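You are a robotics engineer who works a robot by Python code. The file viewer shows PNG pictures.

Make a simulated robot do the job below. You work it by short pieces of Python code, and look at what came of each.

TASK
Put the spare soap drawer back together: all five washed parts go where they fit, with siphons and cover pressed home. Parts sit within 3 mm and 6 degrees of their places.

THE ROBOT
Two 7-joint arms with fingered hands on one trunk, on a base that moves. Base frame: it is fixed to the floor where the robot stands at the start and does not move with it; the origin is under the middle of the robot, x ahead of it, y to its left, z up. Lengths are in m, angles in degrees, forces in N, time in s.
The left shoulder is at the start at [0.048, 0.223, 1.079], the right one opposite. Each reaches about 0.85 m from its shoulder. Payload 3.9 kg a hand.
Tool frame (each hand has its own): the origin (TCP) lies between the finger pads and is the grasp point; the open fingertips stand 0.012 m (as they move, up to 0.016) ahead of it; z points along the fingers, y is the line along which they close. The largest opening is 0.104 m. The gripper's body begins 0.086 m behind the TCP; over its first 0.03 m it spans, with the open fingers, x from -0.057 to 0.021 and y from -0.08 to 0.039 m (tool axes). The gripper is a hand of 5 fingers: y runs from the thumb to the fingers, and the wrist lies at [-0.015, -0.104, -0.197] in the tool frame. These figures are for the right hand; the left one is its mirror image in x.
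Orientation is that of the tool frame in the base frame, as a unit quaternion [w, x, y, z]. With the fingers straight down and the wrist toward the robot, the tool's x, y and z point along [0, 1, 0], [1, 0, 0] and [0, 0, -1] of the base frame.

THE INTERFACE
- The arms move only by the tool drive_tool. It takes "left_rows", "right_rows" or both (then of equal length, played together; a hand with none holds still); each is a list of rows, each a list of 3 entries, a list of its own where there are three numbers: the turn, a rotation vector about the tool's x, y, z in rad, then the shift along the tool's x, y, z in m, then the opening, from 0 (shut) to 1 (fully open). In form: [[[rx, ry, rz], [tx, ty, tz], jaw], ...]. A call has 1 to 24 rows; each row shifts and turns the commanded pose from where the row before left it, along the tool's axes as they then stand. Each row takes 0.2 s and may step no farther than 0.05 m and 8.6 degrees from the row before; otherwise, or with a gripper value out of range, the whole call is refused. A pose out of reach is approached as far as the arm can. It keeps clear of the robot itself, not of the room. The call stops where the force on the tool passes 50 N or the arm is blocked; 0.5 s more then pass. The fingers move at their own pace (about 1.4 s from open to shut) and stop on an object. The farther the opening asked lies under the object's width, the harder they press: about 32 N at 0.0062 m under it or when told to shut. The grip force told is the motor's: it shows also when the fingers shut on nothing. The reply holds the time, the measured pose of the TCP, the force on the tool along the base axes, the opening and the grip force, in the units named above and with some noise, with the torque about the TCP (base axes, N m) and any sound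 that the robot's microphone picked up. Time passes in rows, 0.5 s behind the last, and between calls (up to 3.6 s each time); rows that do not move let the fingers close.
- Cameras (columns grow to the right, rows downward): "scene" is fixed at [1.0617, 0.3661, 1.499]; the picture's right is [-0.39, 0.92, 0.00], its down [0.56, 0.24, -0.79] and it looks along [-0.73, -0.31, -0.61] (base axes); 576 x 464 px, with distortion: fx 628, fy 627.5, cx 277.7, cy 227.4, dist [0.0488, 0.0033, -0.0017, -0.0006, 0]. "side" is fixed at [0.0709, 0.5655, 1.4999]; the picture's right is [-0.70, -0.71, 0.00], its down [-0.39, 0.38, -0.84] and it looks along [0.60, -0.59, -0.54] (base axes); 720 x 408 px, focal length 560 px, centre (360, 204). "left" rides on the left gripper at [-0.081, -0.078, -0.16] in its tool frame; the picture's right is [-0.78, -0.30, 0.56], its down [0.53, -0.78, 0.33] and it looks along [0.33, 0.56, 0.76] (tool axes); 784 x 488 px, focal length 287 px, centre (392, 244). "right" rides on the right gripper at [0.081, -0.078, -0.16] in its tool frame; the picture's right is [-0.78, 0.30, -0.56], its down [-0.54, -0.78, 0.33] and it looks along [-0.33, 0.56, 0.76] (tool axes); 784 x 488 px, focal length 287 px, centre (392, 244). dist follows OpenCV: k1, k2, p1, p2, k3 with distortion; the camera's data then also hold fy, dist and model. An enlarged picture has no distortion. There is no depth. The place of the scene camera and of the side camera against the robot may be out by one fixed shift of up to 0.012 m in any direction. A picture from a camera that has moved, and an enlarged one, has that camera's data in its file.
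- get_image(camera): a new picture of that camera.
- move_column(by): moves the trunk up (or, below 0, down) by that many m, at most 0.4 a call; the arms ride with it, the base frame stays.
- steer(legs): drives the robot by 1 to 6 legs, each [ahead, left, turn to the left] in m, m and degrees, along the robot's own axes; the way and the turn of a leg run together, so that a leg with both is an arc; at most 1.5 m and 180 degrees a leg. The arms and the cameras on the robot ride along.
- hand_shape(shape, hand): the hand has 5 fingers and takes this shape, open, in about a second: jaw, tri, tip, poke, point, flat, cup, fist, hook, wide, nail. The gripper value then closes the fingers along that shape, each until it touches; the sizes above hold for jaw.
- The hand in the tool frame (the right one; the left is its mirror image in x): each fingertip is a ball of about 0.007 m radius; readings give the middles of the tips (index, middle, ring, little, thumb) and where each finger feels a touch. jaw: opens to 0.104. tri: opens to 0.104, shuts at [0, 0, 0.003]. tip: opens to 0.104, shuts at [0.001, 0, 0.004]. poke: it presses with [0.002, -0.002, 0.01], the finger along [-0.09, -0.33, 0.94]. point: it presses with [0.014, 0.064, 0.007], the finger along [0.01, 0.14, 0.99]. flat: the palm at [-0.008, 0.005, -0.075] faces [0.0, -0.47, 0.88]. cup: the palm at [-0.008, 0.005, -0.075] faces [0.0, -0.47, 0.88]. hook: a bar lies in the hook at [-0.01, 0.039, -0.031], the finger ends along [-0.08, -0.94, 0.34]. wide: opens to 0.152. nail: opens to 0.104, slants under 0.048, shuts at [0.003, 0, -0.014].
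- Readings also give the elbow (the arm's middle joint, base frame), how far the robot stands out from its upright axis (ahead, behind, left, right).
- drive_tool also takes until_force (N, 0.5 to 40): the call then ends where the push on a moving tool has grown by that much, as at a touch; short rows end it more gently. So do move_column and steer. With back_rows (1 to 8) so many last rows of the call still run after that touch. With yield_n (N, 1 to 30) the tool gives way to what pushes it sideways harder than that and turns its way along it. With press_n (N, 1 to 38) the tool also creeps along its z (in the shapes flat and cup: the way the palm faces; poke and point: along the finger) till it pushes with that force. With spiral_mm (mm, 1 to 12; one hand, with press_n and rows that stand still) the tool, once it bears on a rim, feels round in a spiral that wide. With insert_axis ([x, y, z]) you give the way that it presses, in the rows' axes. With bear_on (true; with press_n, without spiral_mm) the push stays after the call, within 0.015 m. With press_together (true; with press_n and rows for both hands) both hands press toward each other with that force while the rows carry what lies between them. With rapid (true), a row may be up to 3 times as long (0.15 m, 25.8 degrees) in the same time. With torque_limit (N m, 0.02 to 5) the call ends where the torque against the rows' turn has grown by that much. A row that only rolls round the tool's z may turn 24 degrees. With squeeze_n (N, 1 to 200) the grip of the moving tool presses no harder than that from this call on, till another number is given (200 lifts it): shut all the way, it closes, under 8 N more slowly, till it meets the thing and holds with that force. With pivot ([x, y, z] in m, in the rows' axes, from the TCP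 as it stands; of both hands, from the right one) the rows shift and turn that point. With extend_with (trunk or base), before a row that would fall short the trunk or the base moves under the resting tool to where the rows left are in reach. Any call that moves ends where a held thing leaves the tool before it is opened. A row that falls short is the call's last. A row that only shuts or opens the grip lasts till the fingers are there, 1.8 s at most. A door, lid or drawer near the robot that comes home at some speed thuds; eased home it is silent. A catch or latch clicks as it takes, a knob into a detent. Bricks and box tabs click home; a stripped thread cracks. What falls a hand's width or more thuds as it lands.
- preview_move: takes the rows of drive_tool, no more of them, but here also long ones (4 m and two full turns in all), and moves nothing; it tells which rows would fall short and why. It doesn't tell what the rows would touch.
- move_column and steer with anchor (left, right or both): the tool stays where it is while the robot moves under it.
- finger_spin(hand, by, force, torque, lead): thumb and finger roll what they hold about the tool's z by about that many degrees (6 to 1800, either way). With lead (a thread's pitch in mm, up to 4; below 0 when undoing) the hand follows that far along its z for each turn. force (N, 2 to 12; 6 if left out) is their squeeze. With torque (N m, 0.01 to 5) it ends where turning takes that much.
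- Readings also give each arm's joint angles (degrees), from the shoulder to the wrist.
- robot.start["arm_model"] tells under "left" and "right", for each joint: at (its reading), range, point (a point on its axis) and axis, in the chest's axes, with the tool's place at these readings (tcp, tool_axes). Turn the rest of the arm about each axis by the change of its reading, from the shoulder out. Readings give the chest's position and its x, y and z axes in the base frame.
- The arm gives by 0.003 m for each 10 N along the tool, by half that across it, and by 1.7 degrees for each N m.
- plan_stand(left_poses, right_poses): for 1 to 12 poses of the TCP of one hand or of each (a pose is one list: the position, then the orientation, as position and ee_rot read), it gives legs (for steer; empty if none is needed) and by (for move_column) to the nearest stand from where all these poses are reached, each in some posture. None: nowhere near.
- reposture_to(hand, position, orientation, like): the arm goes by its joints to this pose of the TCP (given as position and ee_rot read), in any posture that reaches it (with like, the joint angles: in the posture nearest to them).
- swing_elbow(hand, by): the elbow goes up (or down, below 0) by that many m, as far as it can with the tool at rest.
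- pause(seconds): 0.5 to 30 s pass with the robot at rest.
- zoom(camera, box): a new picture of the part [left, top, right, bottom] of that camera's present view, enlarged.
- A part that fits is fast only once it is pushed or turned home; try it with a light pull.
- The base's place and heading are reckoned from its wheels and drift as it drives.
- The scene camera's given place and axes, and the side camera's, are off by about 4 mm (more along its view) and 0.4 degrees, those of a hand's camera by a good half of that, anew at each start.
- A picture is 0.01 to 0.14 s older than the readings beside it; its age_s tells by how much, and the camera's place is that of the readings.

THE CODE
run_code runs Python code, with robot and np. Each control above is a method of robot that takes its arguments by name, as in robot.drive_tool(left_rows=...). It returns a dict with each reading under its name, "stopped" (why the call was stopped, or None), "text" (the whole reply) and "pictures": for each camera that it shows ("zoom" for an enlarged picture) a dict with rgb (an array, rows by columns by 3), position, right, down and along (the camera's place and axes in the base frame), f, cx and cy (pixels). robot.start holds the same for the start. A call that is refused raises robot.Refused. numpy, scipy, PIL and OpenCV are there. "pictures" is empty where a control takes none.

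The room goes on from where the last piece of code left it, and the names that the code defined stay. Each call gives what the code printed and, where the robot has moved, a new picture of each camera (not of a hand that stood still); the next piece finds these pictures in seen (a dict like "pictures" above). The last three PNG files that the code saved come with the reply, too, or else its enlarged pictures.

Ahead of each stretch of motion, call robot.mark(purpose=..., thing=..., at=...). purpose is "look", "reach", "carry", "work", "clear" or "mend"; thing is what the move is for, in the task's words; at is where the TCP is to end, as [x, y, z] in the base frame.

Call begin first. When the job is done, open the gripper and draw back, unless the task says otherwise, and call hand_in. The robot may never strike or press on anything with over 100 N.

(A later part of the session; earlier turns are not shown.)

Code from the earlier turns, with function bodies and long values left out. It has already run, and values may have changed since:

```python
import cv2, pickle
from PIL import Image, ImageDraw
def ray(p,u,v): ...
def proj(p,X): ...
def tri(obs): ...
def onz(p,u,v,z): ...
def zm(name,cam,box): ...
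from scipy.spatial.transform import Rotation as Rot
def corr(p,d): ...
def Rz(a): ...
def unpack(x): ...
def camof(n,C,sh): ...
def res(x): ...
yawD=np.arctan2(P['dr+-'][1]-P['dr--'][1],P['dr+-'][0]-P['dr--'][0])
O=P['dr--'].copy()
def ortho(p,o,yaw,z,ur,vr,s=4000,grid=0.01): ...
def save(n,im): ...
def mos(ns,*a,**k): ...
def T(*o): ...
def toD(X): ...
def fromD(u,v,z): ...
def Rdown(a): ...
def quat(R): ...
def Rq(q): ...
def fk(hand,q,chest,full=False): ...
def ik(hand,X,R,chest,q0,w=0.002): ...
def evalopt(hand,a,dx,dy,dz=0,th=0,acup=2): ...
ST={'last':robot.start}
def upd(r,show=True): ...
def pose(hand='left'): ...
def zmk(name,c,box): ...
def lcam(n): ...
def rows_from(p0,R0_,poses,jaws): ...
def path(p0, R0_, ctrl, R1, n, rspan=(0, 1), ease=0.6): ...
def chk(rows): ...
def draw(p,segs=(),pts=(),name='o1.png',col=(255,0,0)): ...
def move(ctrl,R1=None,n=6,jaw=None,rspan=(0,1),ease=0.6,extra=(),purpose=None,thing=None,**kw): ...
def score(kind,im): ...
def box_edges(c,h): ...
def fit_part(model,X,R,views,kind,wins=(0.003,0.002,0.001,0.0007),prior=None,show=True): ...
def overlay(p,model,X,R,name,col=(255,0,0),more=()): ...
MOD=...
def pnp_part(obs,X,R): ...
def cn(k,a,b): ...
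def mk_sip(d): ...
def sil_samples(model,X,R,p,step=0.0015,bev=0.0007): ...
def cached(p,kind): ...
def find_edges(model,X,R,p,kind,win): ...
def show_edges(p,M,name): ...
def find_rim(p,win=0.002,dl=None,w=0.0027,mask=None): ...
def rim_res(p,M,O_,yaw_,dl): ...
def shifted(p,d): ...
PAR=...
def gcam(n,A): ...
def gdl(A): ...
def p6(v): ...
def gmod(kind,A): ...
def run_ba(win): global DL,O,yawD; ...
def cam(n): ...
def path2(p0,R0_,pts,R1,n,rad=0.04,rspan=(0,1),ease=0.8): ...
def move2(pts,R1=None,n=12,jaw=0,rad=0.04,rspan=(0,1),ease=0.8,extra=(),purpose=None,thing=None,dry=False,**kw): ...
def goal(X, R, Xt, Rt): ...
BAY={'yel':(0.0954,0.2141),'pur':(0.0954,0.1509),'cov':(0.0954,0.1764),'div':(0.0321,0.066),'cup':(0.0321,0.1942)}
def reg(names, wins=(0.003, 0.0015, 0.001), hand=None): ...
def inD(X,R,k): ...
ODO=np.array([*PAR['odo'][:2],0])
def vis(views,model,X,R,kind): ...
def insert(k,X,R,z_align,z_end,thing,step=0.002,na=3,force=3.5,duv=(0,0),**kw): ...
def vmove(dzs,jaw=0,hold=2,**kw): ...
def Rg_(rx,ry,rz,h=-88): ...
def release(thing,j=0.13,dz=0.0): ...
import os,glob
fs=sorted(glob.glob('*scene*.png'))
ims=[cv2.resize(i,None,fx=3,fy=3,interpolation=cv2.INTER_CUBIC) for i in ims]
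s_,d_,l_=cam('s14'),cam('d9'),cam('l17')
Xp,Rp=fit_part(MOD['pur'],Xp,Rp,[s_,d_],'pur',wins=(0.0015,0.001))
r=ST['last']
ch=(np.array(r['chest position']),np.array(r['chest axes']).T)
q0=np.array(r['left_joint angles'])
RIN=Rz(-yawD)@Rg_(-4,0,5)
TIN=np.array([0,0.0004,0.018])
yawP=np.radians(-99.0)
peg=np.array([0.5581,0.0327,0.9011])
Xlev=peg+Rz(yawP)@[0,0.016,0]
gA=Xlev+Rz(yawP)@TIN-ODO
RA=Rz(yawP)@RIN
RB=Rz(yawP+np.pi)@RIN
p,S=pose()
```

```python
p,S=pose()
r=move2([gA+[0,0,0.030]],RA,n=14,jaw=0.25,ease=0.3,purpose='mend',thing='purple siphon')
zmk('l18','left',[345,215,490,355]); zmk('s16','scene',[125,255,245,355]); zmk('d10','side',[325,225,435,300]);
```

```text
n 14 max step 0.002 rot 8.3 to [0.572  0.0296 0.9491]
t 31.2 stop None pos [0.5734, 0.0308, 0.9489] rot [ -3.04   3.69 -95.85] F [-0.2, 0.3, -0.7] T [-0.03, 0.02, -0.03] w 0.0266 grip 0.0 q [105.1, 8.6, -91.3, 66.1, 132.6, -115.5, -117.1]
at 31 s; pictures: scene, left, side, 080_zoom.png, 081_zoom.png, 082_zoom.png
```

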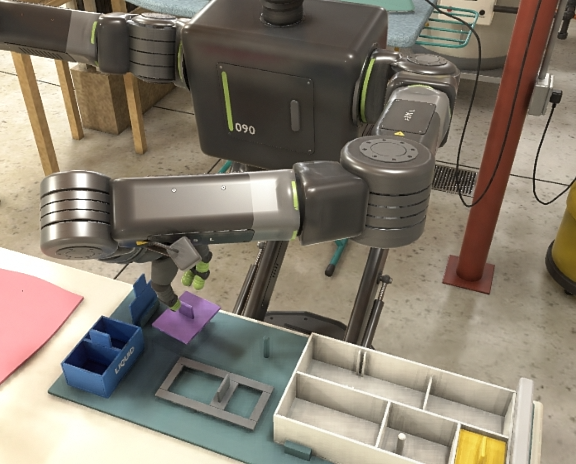

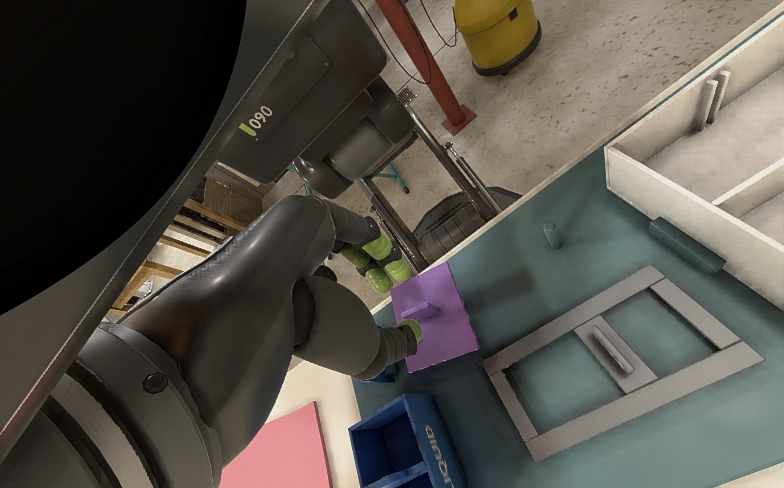

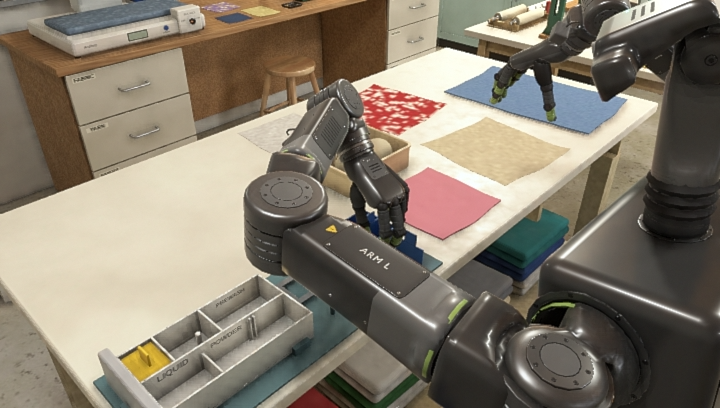

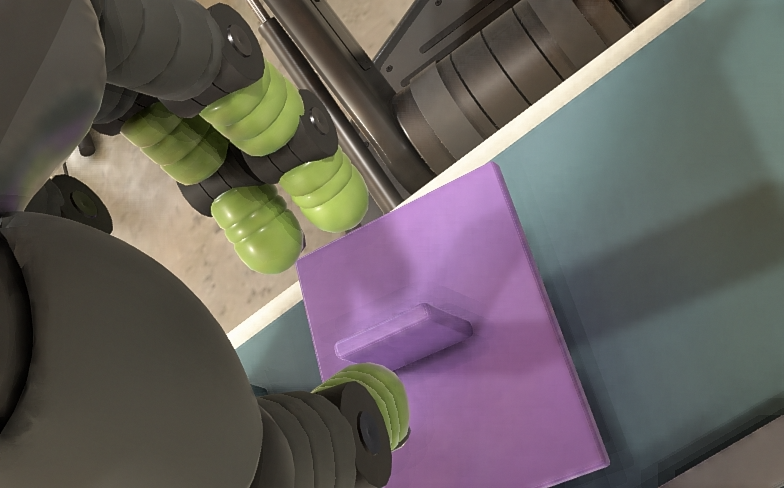

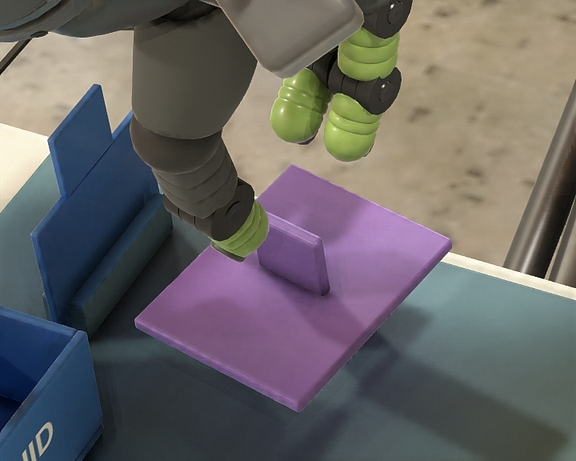

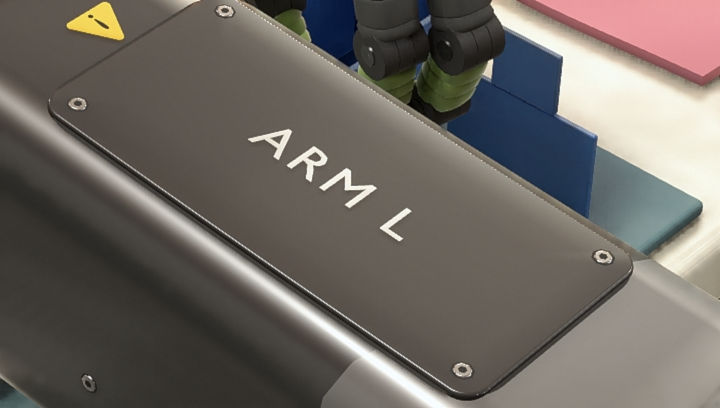

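```python
def fixedR(R0_,w=5): return lambda X,R: np.degrees(Rot.from_matrix(R@R0_.T).as_rotvec())*w
zmk('l19','left',[370,245,500,385])
Xs,Rs=fit_part(MOD['pur'][:1],Xp,Rp,[cam('s16')],'pur',wins=(0.001,),prior=fixedR(Rp))
Xl,Rl=fit_part(MOD['pur'][:1],Xp,Rp,[cam('l19')],'pur',wins=(0.003,0.002,0.001),prior=fixedR(Rp))
print('seen by hand minus world',(Xl-Xp)*1000)
p,S=pose();print('goal',gA+(Xl-Xp),'now',p)
vis([cam('l19')],MOD['pur'][:1],Xl,Rl,'pur')
```

```text
fit [0.5764 0.0312 0.903 ] rot [ -2.2    2.45 -98.97] n [150] med mm 0.062
fit [0.5735 0.0308 0.9019] rot [ -1.94   2.74 -99.12] n [145] med mm 0.033
seen by hand minus world [-1.4254  0.7248  0.9483]
goal [0.5705 0.0304 0.92  ] now [0.5734 0.0308 0.9489]
at 31 s; pictures: o1.png
```

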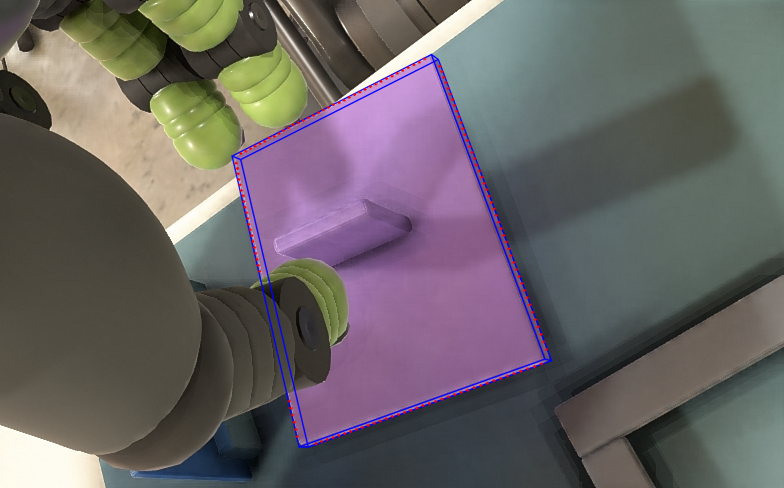

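```python
g=np.array([0.5709,0.0302,0.9195])
r=move([g+[0,0,0.018],g],n=5,jaw=(0.25,0.15),extra=[0,0],purpose='reach',thing='purple siphon');print(r['left_fingertips'],r['left_touch'],r.get('left_mean force'))
zmk('l20','left',[355,235,495,390]); zmk('s17','scene',[135,265,235,355]);
```

```text
n 7 max step 0.008 rot 0.0 to [0.5709 0.0302 0.9195]
t 34.1 stop None pos [0.5724, 0.0305, 0.9186] rot [ -2.91   3.7  -95.69] F [-1.0, -0.6, -0.8] T [-0.06, 0.04, -0.01] w 0.0002 grip 31.9 q [103.3, 9.1, -93.4, 67.8, 131.4, -112.3, -118.0]
[[-0.0104, 0.0057, 0.0043], [0.0092, 0.007, 0.0039], [0.0254, -0.0067, -0.0624], [0.0364, -0.0078, -0.0675], [-0.0011, -0.0062, 0.0027]] [[-0.0098, 0.0028, 0.0033], [0.009, 0.002, 0.0021], None, None, [-0.0011, -0.0015, 0.0021]] [-0.73, -0.23, -0.05]
at 34 s; pictures: scene, left, side, 086_zoom.png, 087_zoom.png
```

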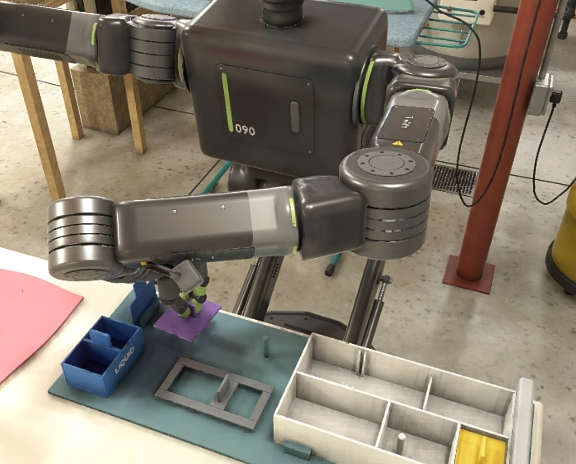

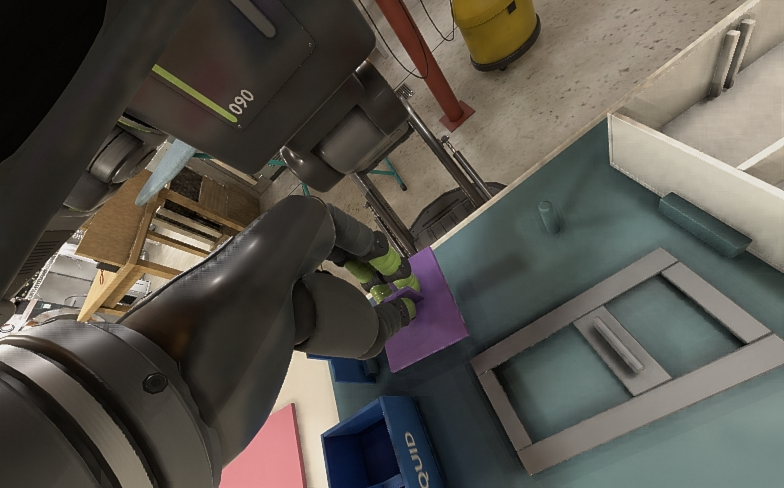

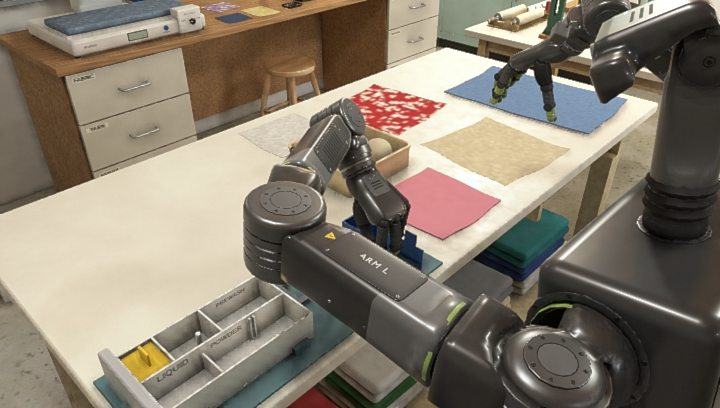

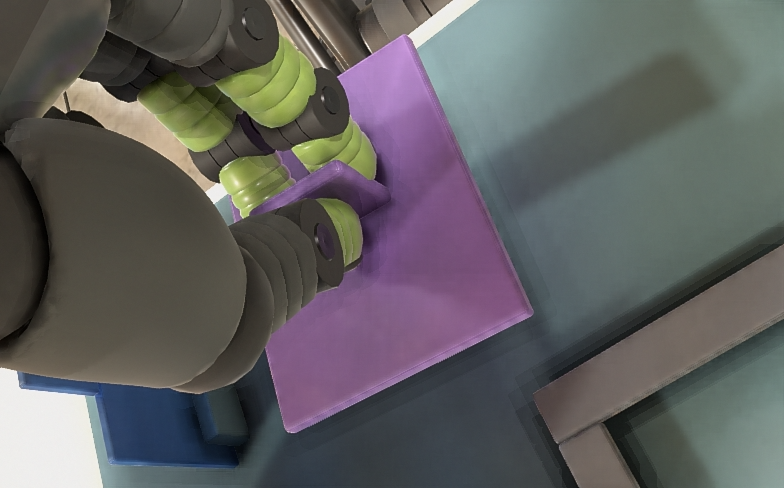

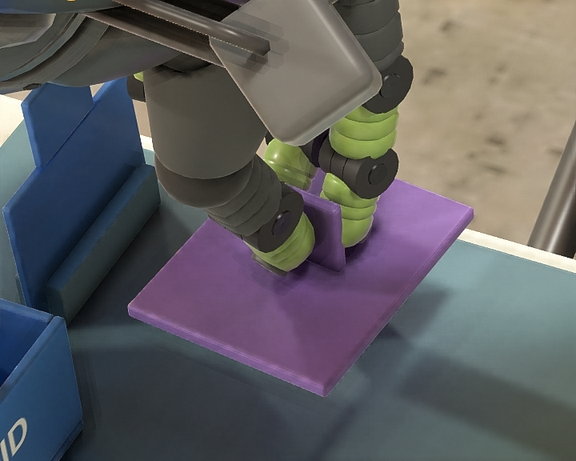

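```python
l_,s_=cam('l20'),cam('s17')
X,R=pnp_part([(s_,cn('pur',-1,-1),473,208),(s_,cn('pur',-1,1),324,389),(s_,cn('pur',1,1),128,305),(l_,cn('pur',-1,-1),405,35),(l_,cn('pur',-1,1),528,311),(l_,cn('pur',1,1),286,426)],Xp,Rp)
X,R=fit_part(MOD['pur'][:1],X,R,[s_,l_],'pur',wins=(0.002,0.0015,0.001));print('axis',R[:,2])
g,Rg=goal(X,R,fromD(*BAY['pur'],0.946),Rz(yawD));p,_=pose();g=g-[-0.001,0.003,0]
print(np.degrees(Rot.from_matrix(Rg@Rdown(-88).T).as_rotvec()))
r=move2([p+[0,0,0.09],[g[0],g[1],p[2]+0.09],g],Rg,n=24,rad=[(0.045,0.07),(0.06,0.03)],rspan=(0.08,0.92),ease=0.6,purpose='carry',thing='purple siphon',dry=True)
```

```text
pnp [0.5735 0.031  0.9011] [ -1.37  -1.29 -93.7 ] [-3.3  0.3 -2.8  0.2 -2.4 -0.3  0.5 -2.8  0.3 -3.5  0.5 -0.2]
fit [0.5748 0.0326 0.903 ] rot [ -0.13  -1.35 -93.51] n [120, 64] med mm 0.026
axis [-0.0129  0.0167  0.9998]
[-4.991   1.1686 -0.0589]
n 24 max step 0.023 rot 6.2 to [0.6388 0.3449 0.9616]
[[0.5724 0.0305 0.9269]
 [0.5724 0.0305 0.9377]
 [0.5724 0.0305 0.9506]
 [0.5724 0.0305 0.9655]
 [0.5731 0.034  0.9817]
 [0.5755 0.0452 0.9956]
 [0.5791 0.0623 1.004 ]
 [0.5833 0.0822 1.0078]
 [0.5877 0.1032 1.0086]
 [0.5923 0.1249 1.0086]
 [0.597  0.147  1.0086]
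 [0.6017 0.1694 1.0086]
 [0.6064 0.1917 1.0086]
 [0.6111 0.2138 1.0086]
 [0.6157 0.2355 1.0086]
 [0.6201 0.2566 1.0086]
 [0.6244 0.2768 1.0086]
 [0.6284 0.2959 1.0084]
 [0.6321 0.3136 1.0064]
 [0.6354 0.3292 1.0016]
 [0.6378 0.3406 0.9926]
 [0.6387 0.3448 0.9806]
 [0.6388 0.3449 0.9699]
 [0.6388 0.3449 0.9616]]
every row is in reach
left fingertips at the last pose, as now bent (base frame): [[0.63, 0.338, 0.958], [0.649, 0.337, 0.957], [0.665, 0.358, 1.021], [0.676, 0.36, 1.027], [0.638, 0.35, 0.958]]
at 34 s; pictures: scene, side
```

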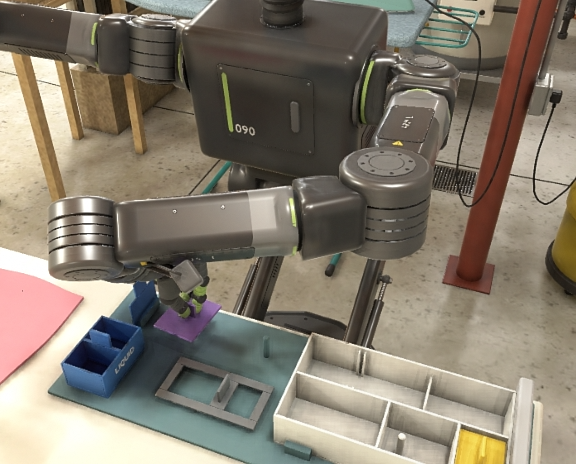

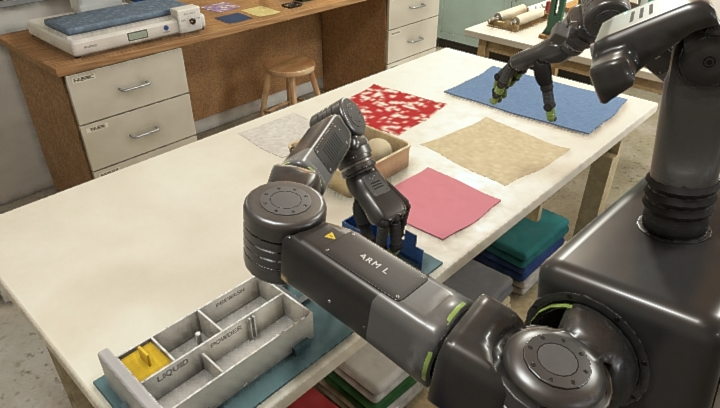

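```python
g=g+[0,0.001,0.003]
r=move2([p+[0,0,0.09],[g[0],g[1],p[2]+0.09],g],Rg,n=22,rad=[(0.045,0.07),(0.06,0.03)],rspan=(0.09,0.92),ease=0.6,purpose='carry',thing='purple siphon')
zmk('l21','left',[345,120,600,400]); zmk('l22','left',[355,235,495,390]); zmk('s18','scene',[365,380,475,464]); zmk('d11','side',[125,290,245,385]);
```

```text
n 22 max step 0.025 rot 6.8 to [0.6388 0.3459 0.9646]
t 39.7 stop None pos [0.6398, 0.3475, 0.9629] rot [-5.06  0.83 -0.39] F [1.1, 0.2, 0.5] T [0.0, -0.01, -0.01] w 0.0004 grip 31.7 q [109.1, 62.1, -94.2, 72.8, 134.5, -88.0, -75.3]
at 40 s; pictures: scene, left, side, 094_zoom.png, 095_zoom.png, 096_zoom.png
```

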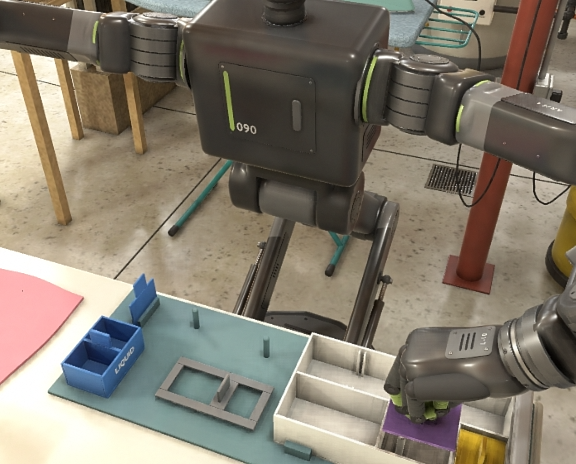

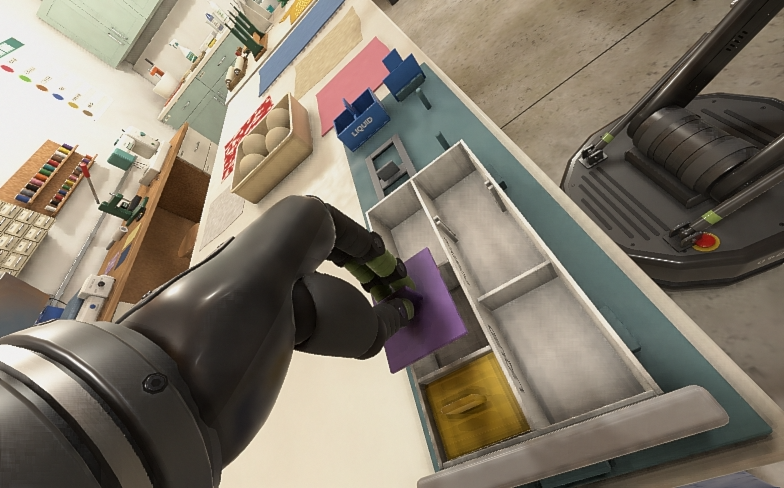

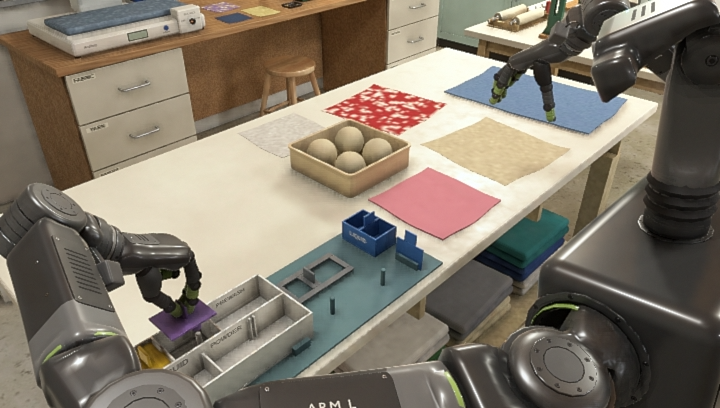

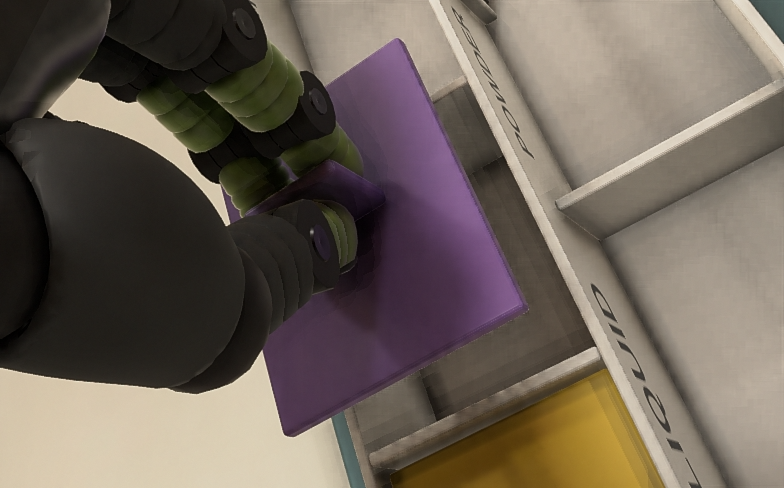

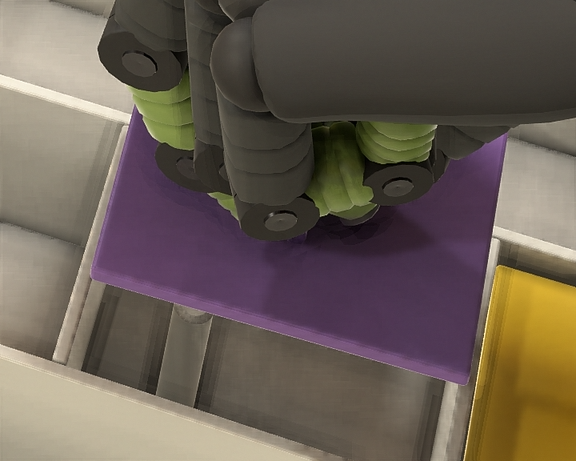

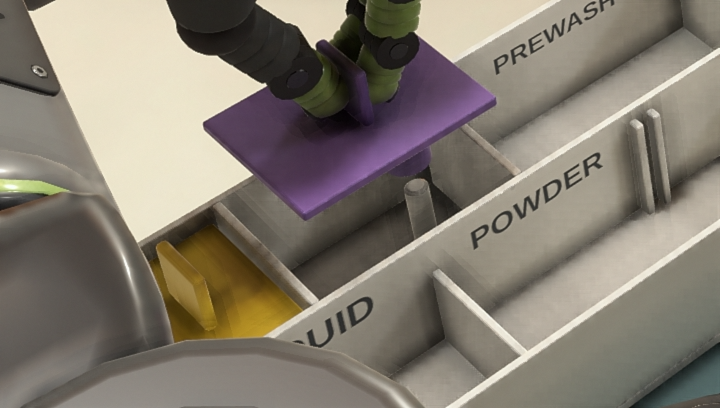

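```python
vl=reg(['l21','l22']);vs=reg(['s18'],wins=(0.0015,0.001));vd=reg(['d11'],wins=(0.0015,0.001));l_,s_,d_=vl[1],vs[0],vd[0]
X,R=pnp_part([(l_,cn('pur',-1,-1),396,39),(l_,cn('pur',-1,1),521,302),(l_,cn('pur',1,1),283,429),(s_,cn('pur',1,-1),91,269),(s_,cn('pur',1,1),467,374),(d_,cn('pur',1,1),204,123),(d_,cn('pur',-1,1),304,211),(d_,cn('pur',-1,-1),495,98)],fromD(*BAY['pur'],0.947),Rz(yawD));inD(X,R,'pur')
X,R=fit_part(MOD['pur'][:1],X,R,[l_,s_,d_],'pur',wins=(0.002,0.0015,0.001));inD(X,R,'pur')
for sub in ([l_,s_],[l_,d_],[s_,d_]): inD(*fit_part(MOD['pur'][:1],X,R,sub,'pur',wins=(0.0015,0.001),show=False),'pur')
vis([l_,s_,d_],MOD['pur'],X,R,'pur')
```

```text
['l21', 'l22'] n 198 med 0.05 d mm [-1.5  3.  -0.1] deg [-0.14 -0.13 -0.01] ['b', 'c2', 'f', 'm', 'n']
['s18'] n 31 med 0.13 d mm [-0.2  0.2  0.1] deg [ 0.03  0.04 -0.03] ['c1', 'c2', 'f', 'm']
['d11'] n 86 med 0.05 d mm [-0.4  0.2 -0.1] deg [0.03 0.02 0.01] ['c1', 'c2', 'f', 'm', 'n']
pnp [0.639  0.3477 0.948 ] [1.83 0.53 3.69] [ 0.6 -1.6 -0.5  0.9  0.7  4.7  0.1  0.7 -2.7 -1.2 -1.3 -1.2  0.5  1.
  0.3 -0.8]
  off bay mm [ 0.68 -0.48] z 0.948 rot [1.82 0.57 1.56]
fit [0.639  0.3479 0.9483] rot [1.29 0.63 3.48] n [105, 107, 112] med mm 0.052
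  off bay mm [ 0.7  -0.25] z 0.9483 rot [1.27 0.65 1.35]
  off bay mm [ 0.67 -0.14] z 0.9484 rot [1.39 0.97 1.3 ]
  off bay mm [ 0.71 -0.36] z 0.9483 rot [1.21 0.56 1.28]
  off bay mm [ 0.72 -0.25] z 0.9483 rot [1.27 0.64 1.37]
at 40 s; pictures: o1.png, o2.png, o3.png
```

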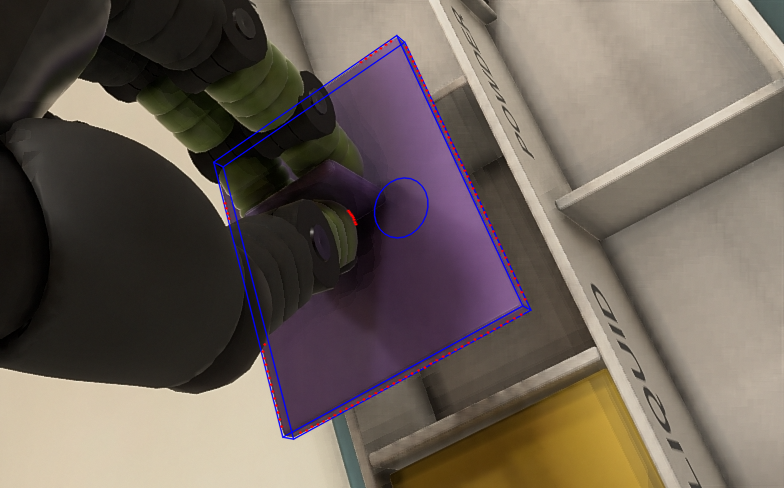

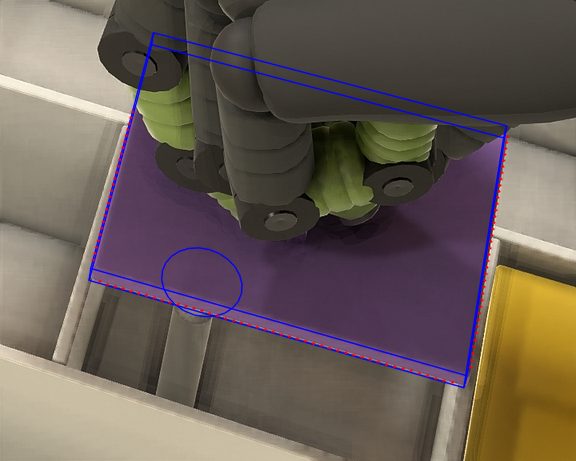

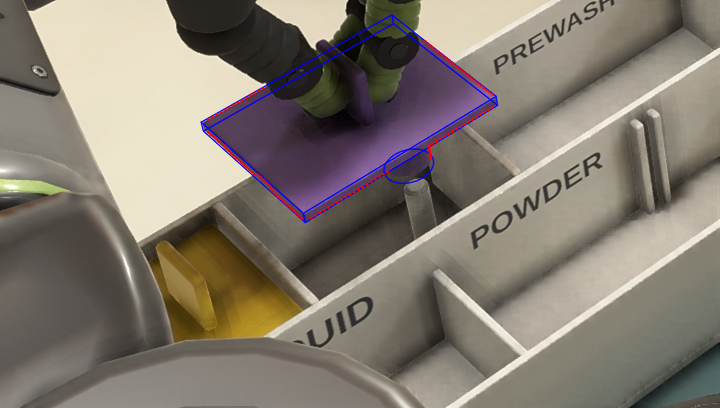

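```python
BAY.update({'yel':(0.09535,0.2139),'pur':(0.09535,0.15075),'cov':(0.09535,0.17625),'div':(0.03205,0.066),'cup':(0.03205,0.1942)})
r=insert('pur',X,R,0.9425,0.9005,'purple siphon',force=4);print([l for l in r['text'].split('\n') if l.startswith('heard')])
```

```text
n 25 max step 0.002 rot 0.7 [0.6389 0.3478 0.9151]
Traceback (most recent call last):
  File "code48", line 3, in <module>
    r=insert('pur',X,R,0.9425,0.9005,'purple siphon',force=4);print([l for l in r['text'].split('\n') if l.startswith('heard')])
  File "code34", line 7, in insert
    pv=robot.preview_move(left_rows=rows)['text']
       ~~~~~~~~~~~~~~~~~~^^^^^^^^^^^^^^^^
Refused: the rows must be a list of 1 to 24 entries
at 40 s; pictures: none, as the robot has not moved
```

```python
r=insert('pur',X,R,0.942,0.9005,'purple siphon',force=4);print([l for l in r['text'].split('\n') if l.startswith('heard')])
```

```text
n 24 max step 0.002 rot 0.7 [0.6389 0.3478 0.9151]
t 42.0 stop stopped in row 9 (left hand): the force on the tool changed by as much as was asked; the commanded pose now lies on the row's line, as far along as the tool got pos [0.6382, 0.3449, 0.9521] rot [-6.54  0.34 -1.31] F [-1.1, -0.4, 0.9] T [0.01, 0.01, 0.01] w 0.0004 grip 32.0 q [108.2, 62.8, -95.8, 73.2, 136.3, -86.4, -78.3]
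part z about 0.9375061371844685
[]
at 42 s; pictures: scene, left, side
```

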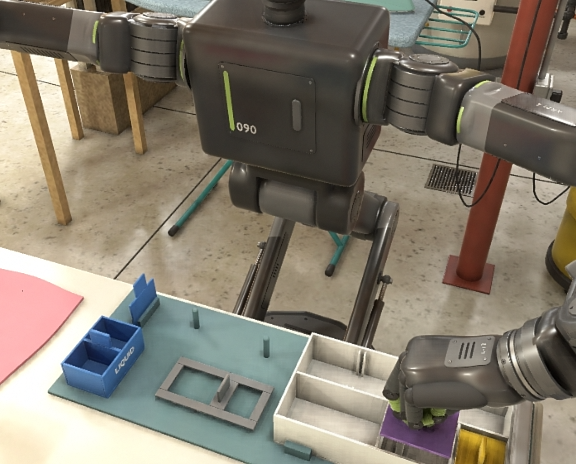

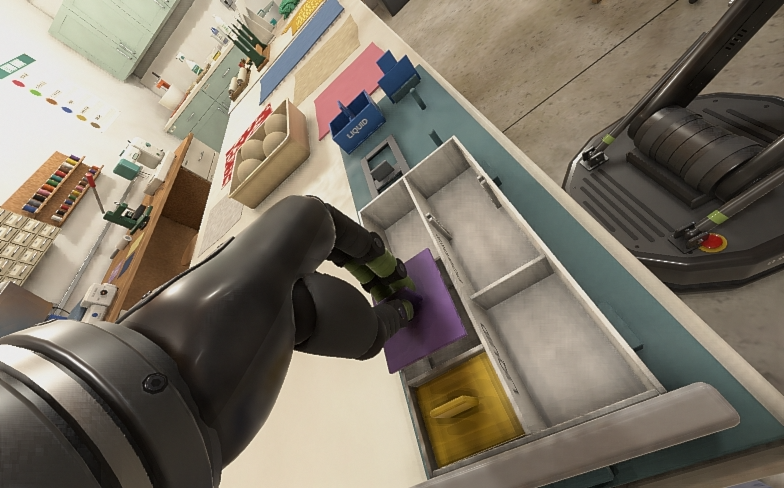

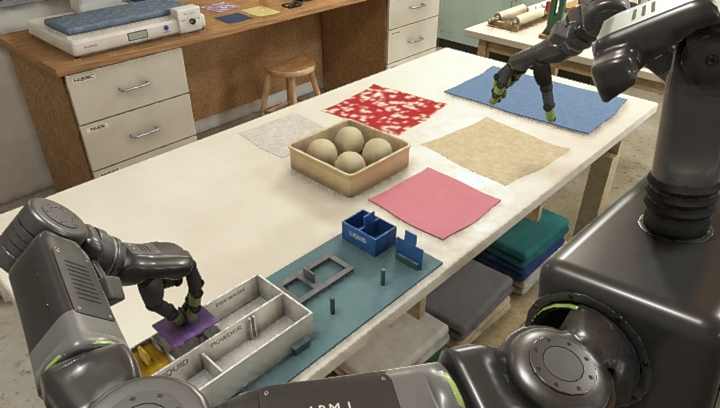

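```python
def look_sip(k,X0,R0_,tag,sb,db,lb=[355,235,495,390]):
    zmk('l%sa'%tag,'left',[335,110,600,400]); zmk('l%sb'%tag,'left',lb); zmk('s%s'%tag,'scene',sb); zmk('d%s'%tag,'side',db)
    vl=reg(['l%sa'%tag,'l%sb'%tag],wins=(0.004,0.002,0.001));vs=reg(['s%s'%tag],wins=(0.0015,0.001));vd=reg(['d%s'%tag],wins=(0.0015,0.001));V=[vl[1],vs[0],vd[0]]
    X,R=fit_part(MOD[k][:1],X0,R0_,V,k,wins=(0.003,0.002,0.0015,0.001));inD(X,R,k);vis(V,MOD[k],X,R,k);return X,R,V
X,R,V=look_sip('pur',fromD(BAY['pur'][0],BAY['pur'][1]-0.002,0.938),Rz(yawD),'23',[365,380,475,464],[125,290,245,385])
print('stem bottom',Rz(-yawD)@(X+R@[0,-0.016,-0.035]-O),'post',Rz(-yawD)@(PAR['post2']-O))
```

```text
['l23a', 'l23b'] n 190 med 0.05 d mm [-1.8  1.3 -0.2] deg [-0.04  0.05  0.01] ['b', 'c2', 'f', 'm', 'n']
['s23'] n 30 med 0.09 d mm [-0.2  0.3  0.1] deg [ 0.04  0.04 -0.05] ['c1', 'c2', 'f', 'm']
['d23'] n 82 med 0.05 d mm [-0.5  0.2 -0. ] deg [0.03 0.02 0.  ] ['c1', 'c2', 'f', 'm', 'n']
fit [0.6375 0.3469 0.9353] rot [0.2  0.01 1.48] n [104, 106, 115] med mm 0.054
  off bay mm [-0.74 -1.06] z 0.9353 rot [ 0.2   0.01 -0.65]
stem bottom [ 0.0944  0.1338 -0.0133] post [ 0.0952  0.1347 -0.0109]
at 42 s; pictures: o1.png, o2.png, o3.png
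```

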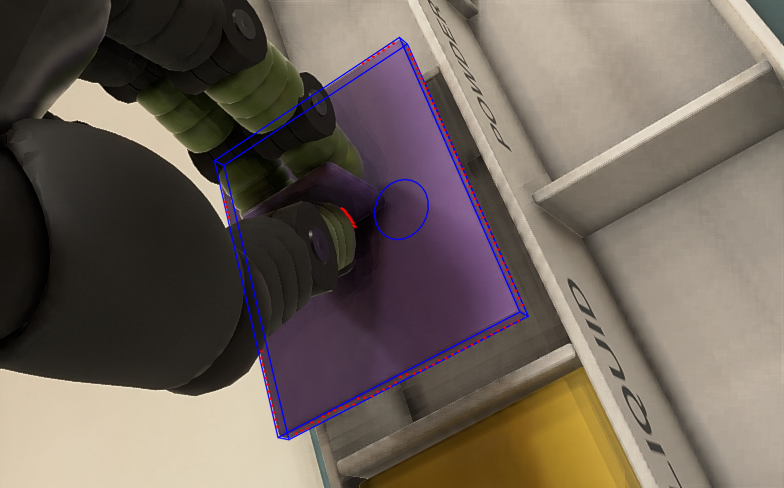

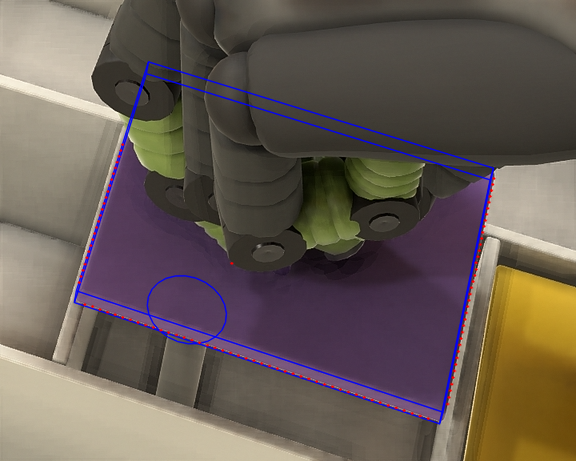

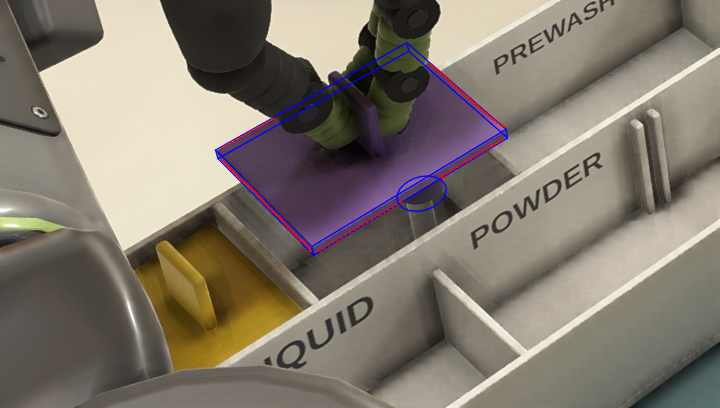

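```python
r=insert('pur',X,R,X[2]+0.0005,0.9005,'purple siphon',force=4,na=2,duv=(0.0001,0.0001));print([l for l in r['text'].split('\n') if l.startswith('heard')])
```

```text
n 20 max step 0.002 rot 0.3 [0.639  0.3462 0.9173]
t 46.2 stop stopped in row 19 (left hand): the force on the tool changed by as much as was asked; the commanded pose now lies on the row's line, as far along as the tool got pos [0.6384, 0.3469, 0.9241] rot [-6.43  0.35 -0.85] F [-2.0, 1.0, -0.4] T [0.02, 0.01, 0.01] w 0.0004 grip 31.6 q [104.7, 63.2, -95.5, 73.7, 135.6, -83.9, -80.0]
part z about 0.9072751281469833
['heard: snap']
at 46 s; pictures: scene, left, side
```

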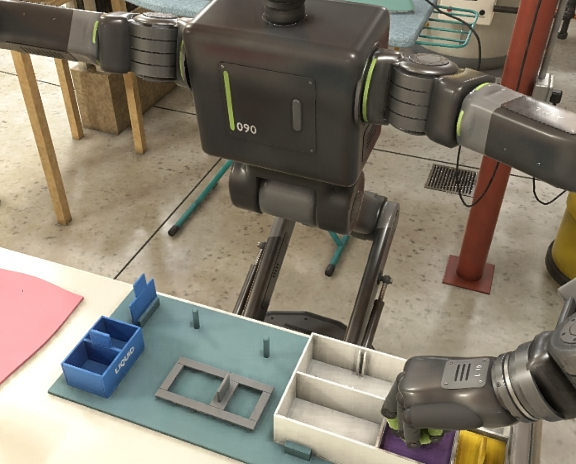

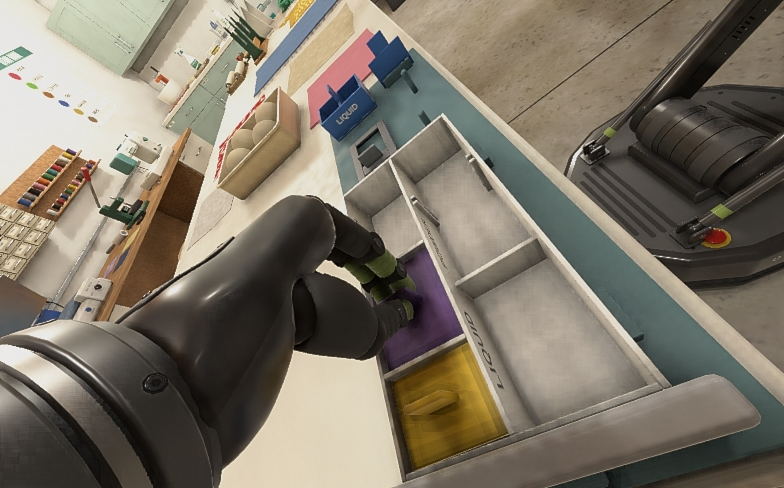

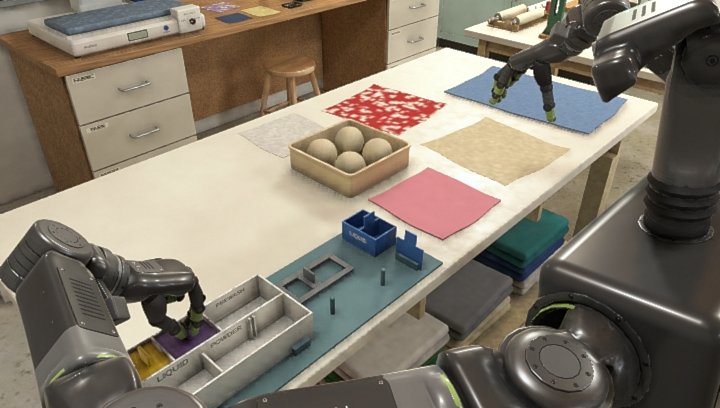

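```python
p,_=pose()
robot.mark(purpose='work',thing='purple siphon',at=[float(a) for a in p])
r=vmove([-0.002,-0.0025]);r=vmove([0.003,0.0028])
zmk('d24','side',[125,305,235,385]);zmk('l24','left',[345,200,560,488]);
```

```text
t 47.1 stop None pos [0.6383, 0.3469, 0.9238] rot [-6.54  0.23 -0.74] F [-1.2, 2.1, 5.0] T [0.0, 0.02, 0.04] w 0.0004 grip 31.8 q [104.5, 63.3, -95.3, 73.7, 135.6, -83.7, -80.1]
  mean F [-0.98, 1.96, 5.53] []
t 48.0 stop None pos [0.6383, 0.3472, 0.9245] rot [-6.43  0.35 -0.85] F [-1.9, -0.8, -3.2] T [0.01, 0.01, 0.03] w 0.0004 grip 32.2 q [104.6, 63.3, -95.2, 73.7, 135.4, -84.0, -79.8]
  mean F [-2.05, -1.05, -3.53] []
at 48 s; pictures: scene, side, 110_zoom.png, 111_zoom.png
```

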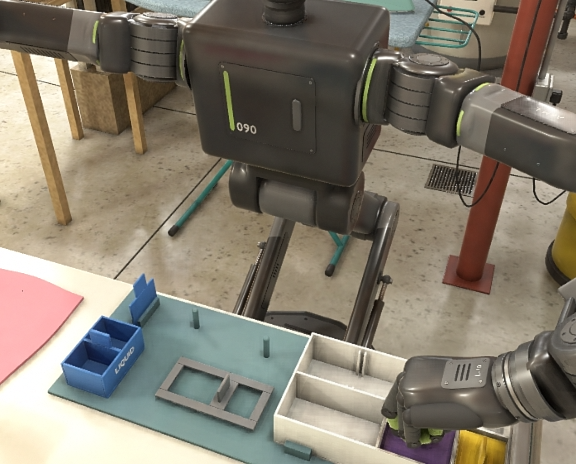

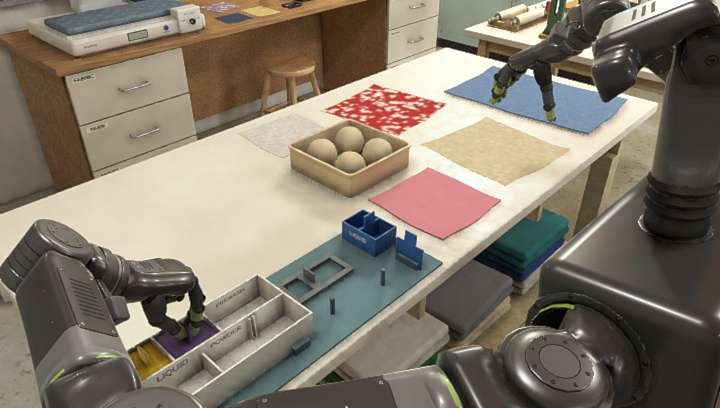

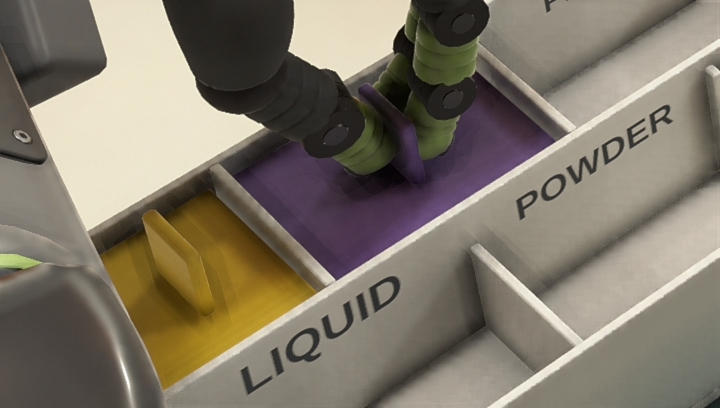

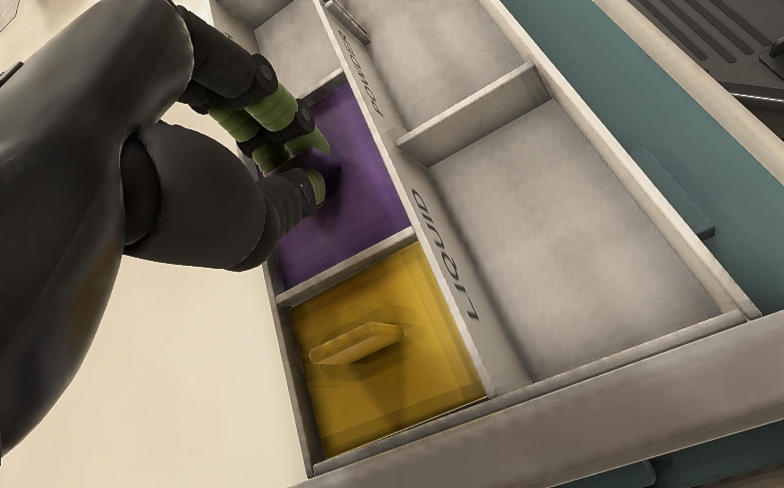

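```python
release('purple siphon')
cv_=PAR['cov'];print(cv_, np.degrees(cv_[3]))
tabC=cv_[:3]+Rz(cv_[3])@[0,0.0122,0];gC=tabC+[0,0.0004,0.018]-ODO;print(gC)
p,_=pose();g=gC+[0,0,0.032]
r=move2([[p[0],p[1]-0.008,0.99],[g[0],g[1],0.99],g],Rg_(-5,0,0.5),n=14,jaw=(0.13,0.25),rad=[(0.03,0.05),(0.05,0.04)],purpose='reach',thing='cover')
zmk('l25','left',[335,225,500,420]); zmk('s25','scene',[150,325,280,435]); zmk('d25','side',[265,235,385,310]);
```

```text
t 50.2 stop None pos [0.6405, 0.3474, 0.9553] rot [-6.43  0.23 -0.85] F [-0.2, -0.4, -0.4] T [-0.02, -0.01, 0.02] w 0.0144 grip 0.1 q [107.0, 62.4, -93.3, 72.1, 135.3, -87.5, -77.5]
[0.6464 0.1077 0.8712 0.0278 0.0633 0.1274] 1.5903831447751298
[0.6438 0.1198 0.8892]
n 14 max step 0.029 rot 0.2 to [0.6438 0.1198 0.9212]
t 54.0 stop None pos [0.6425, 0.1209, 0.9227] rot [-5.27  0.02 -0.05] F [0.3, -0.2, -0.1] T [0.01, -0.01, -0.02] w 0.0264 grip 0.1 q [105.8, 46.0, -96.9, 92.0, 127.7, -59.3, -51.6]
at 54 s; pictures: scene, left, side, 116_zoom.png, 117_zoom.png, 118_zoom.png
```

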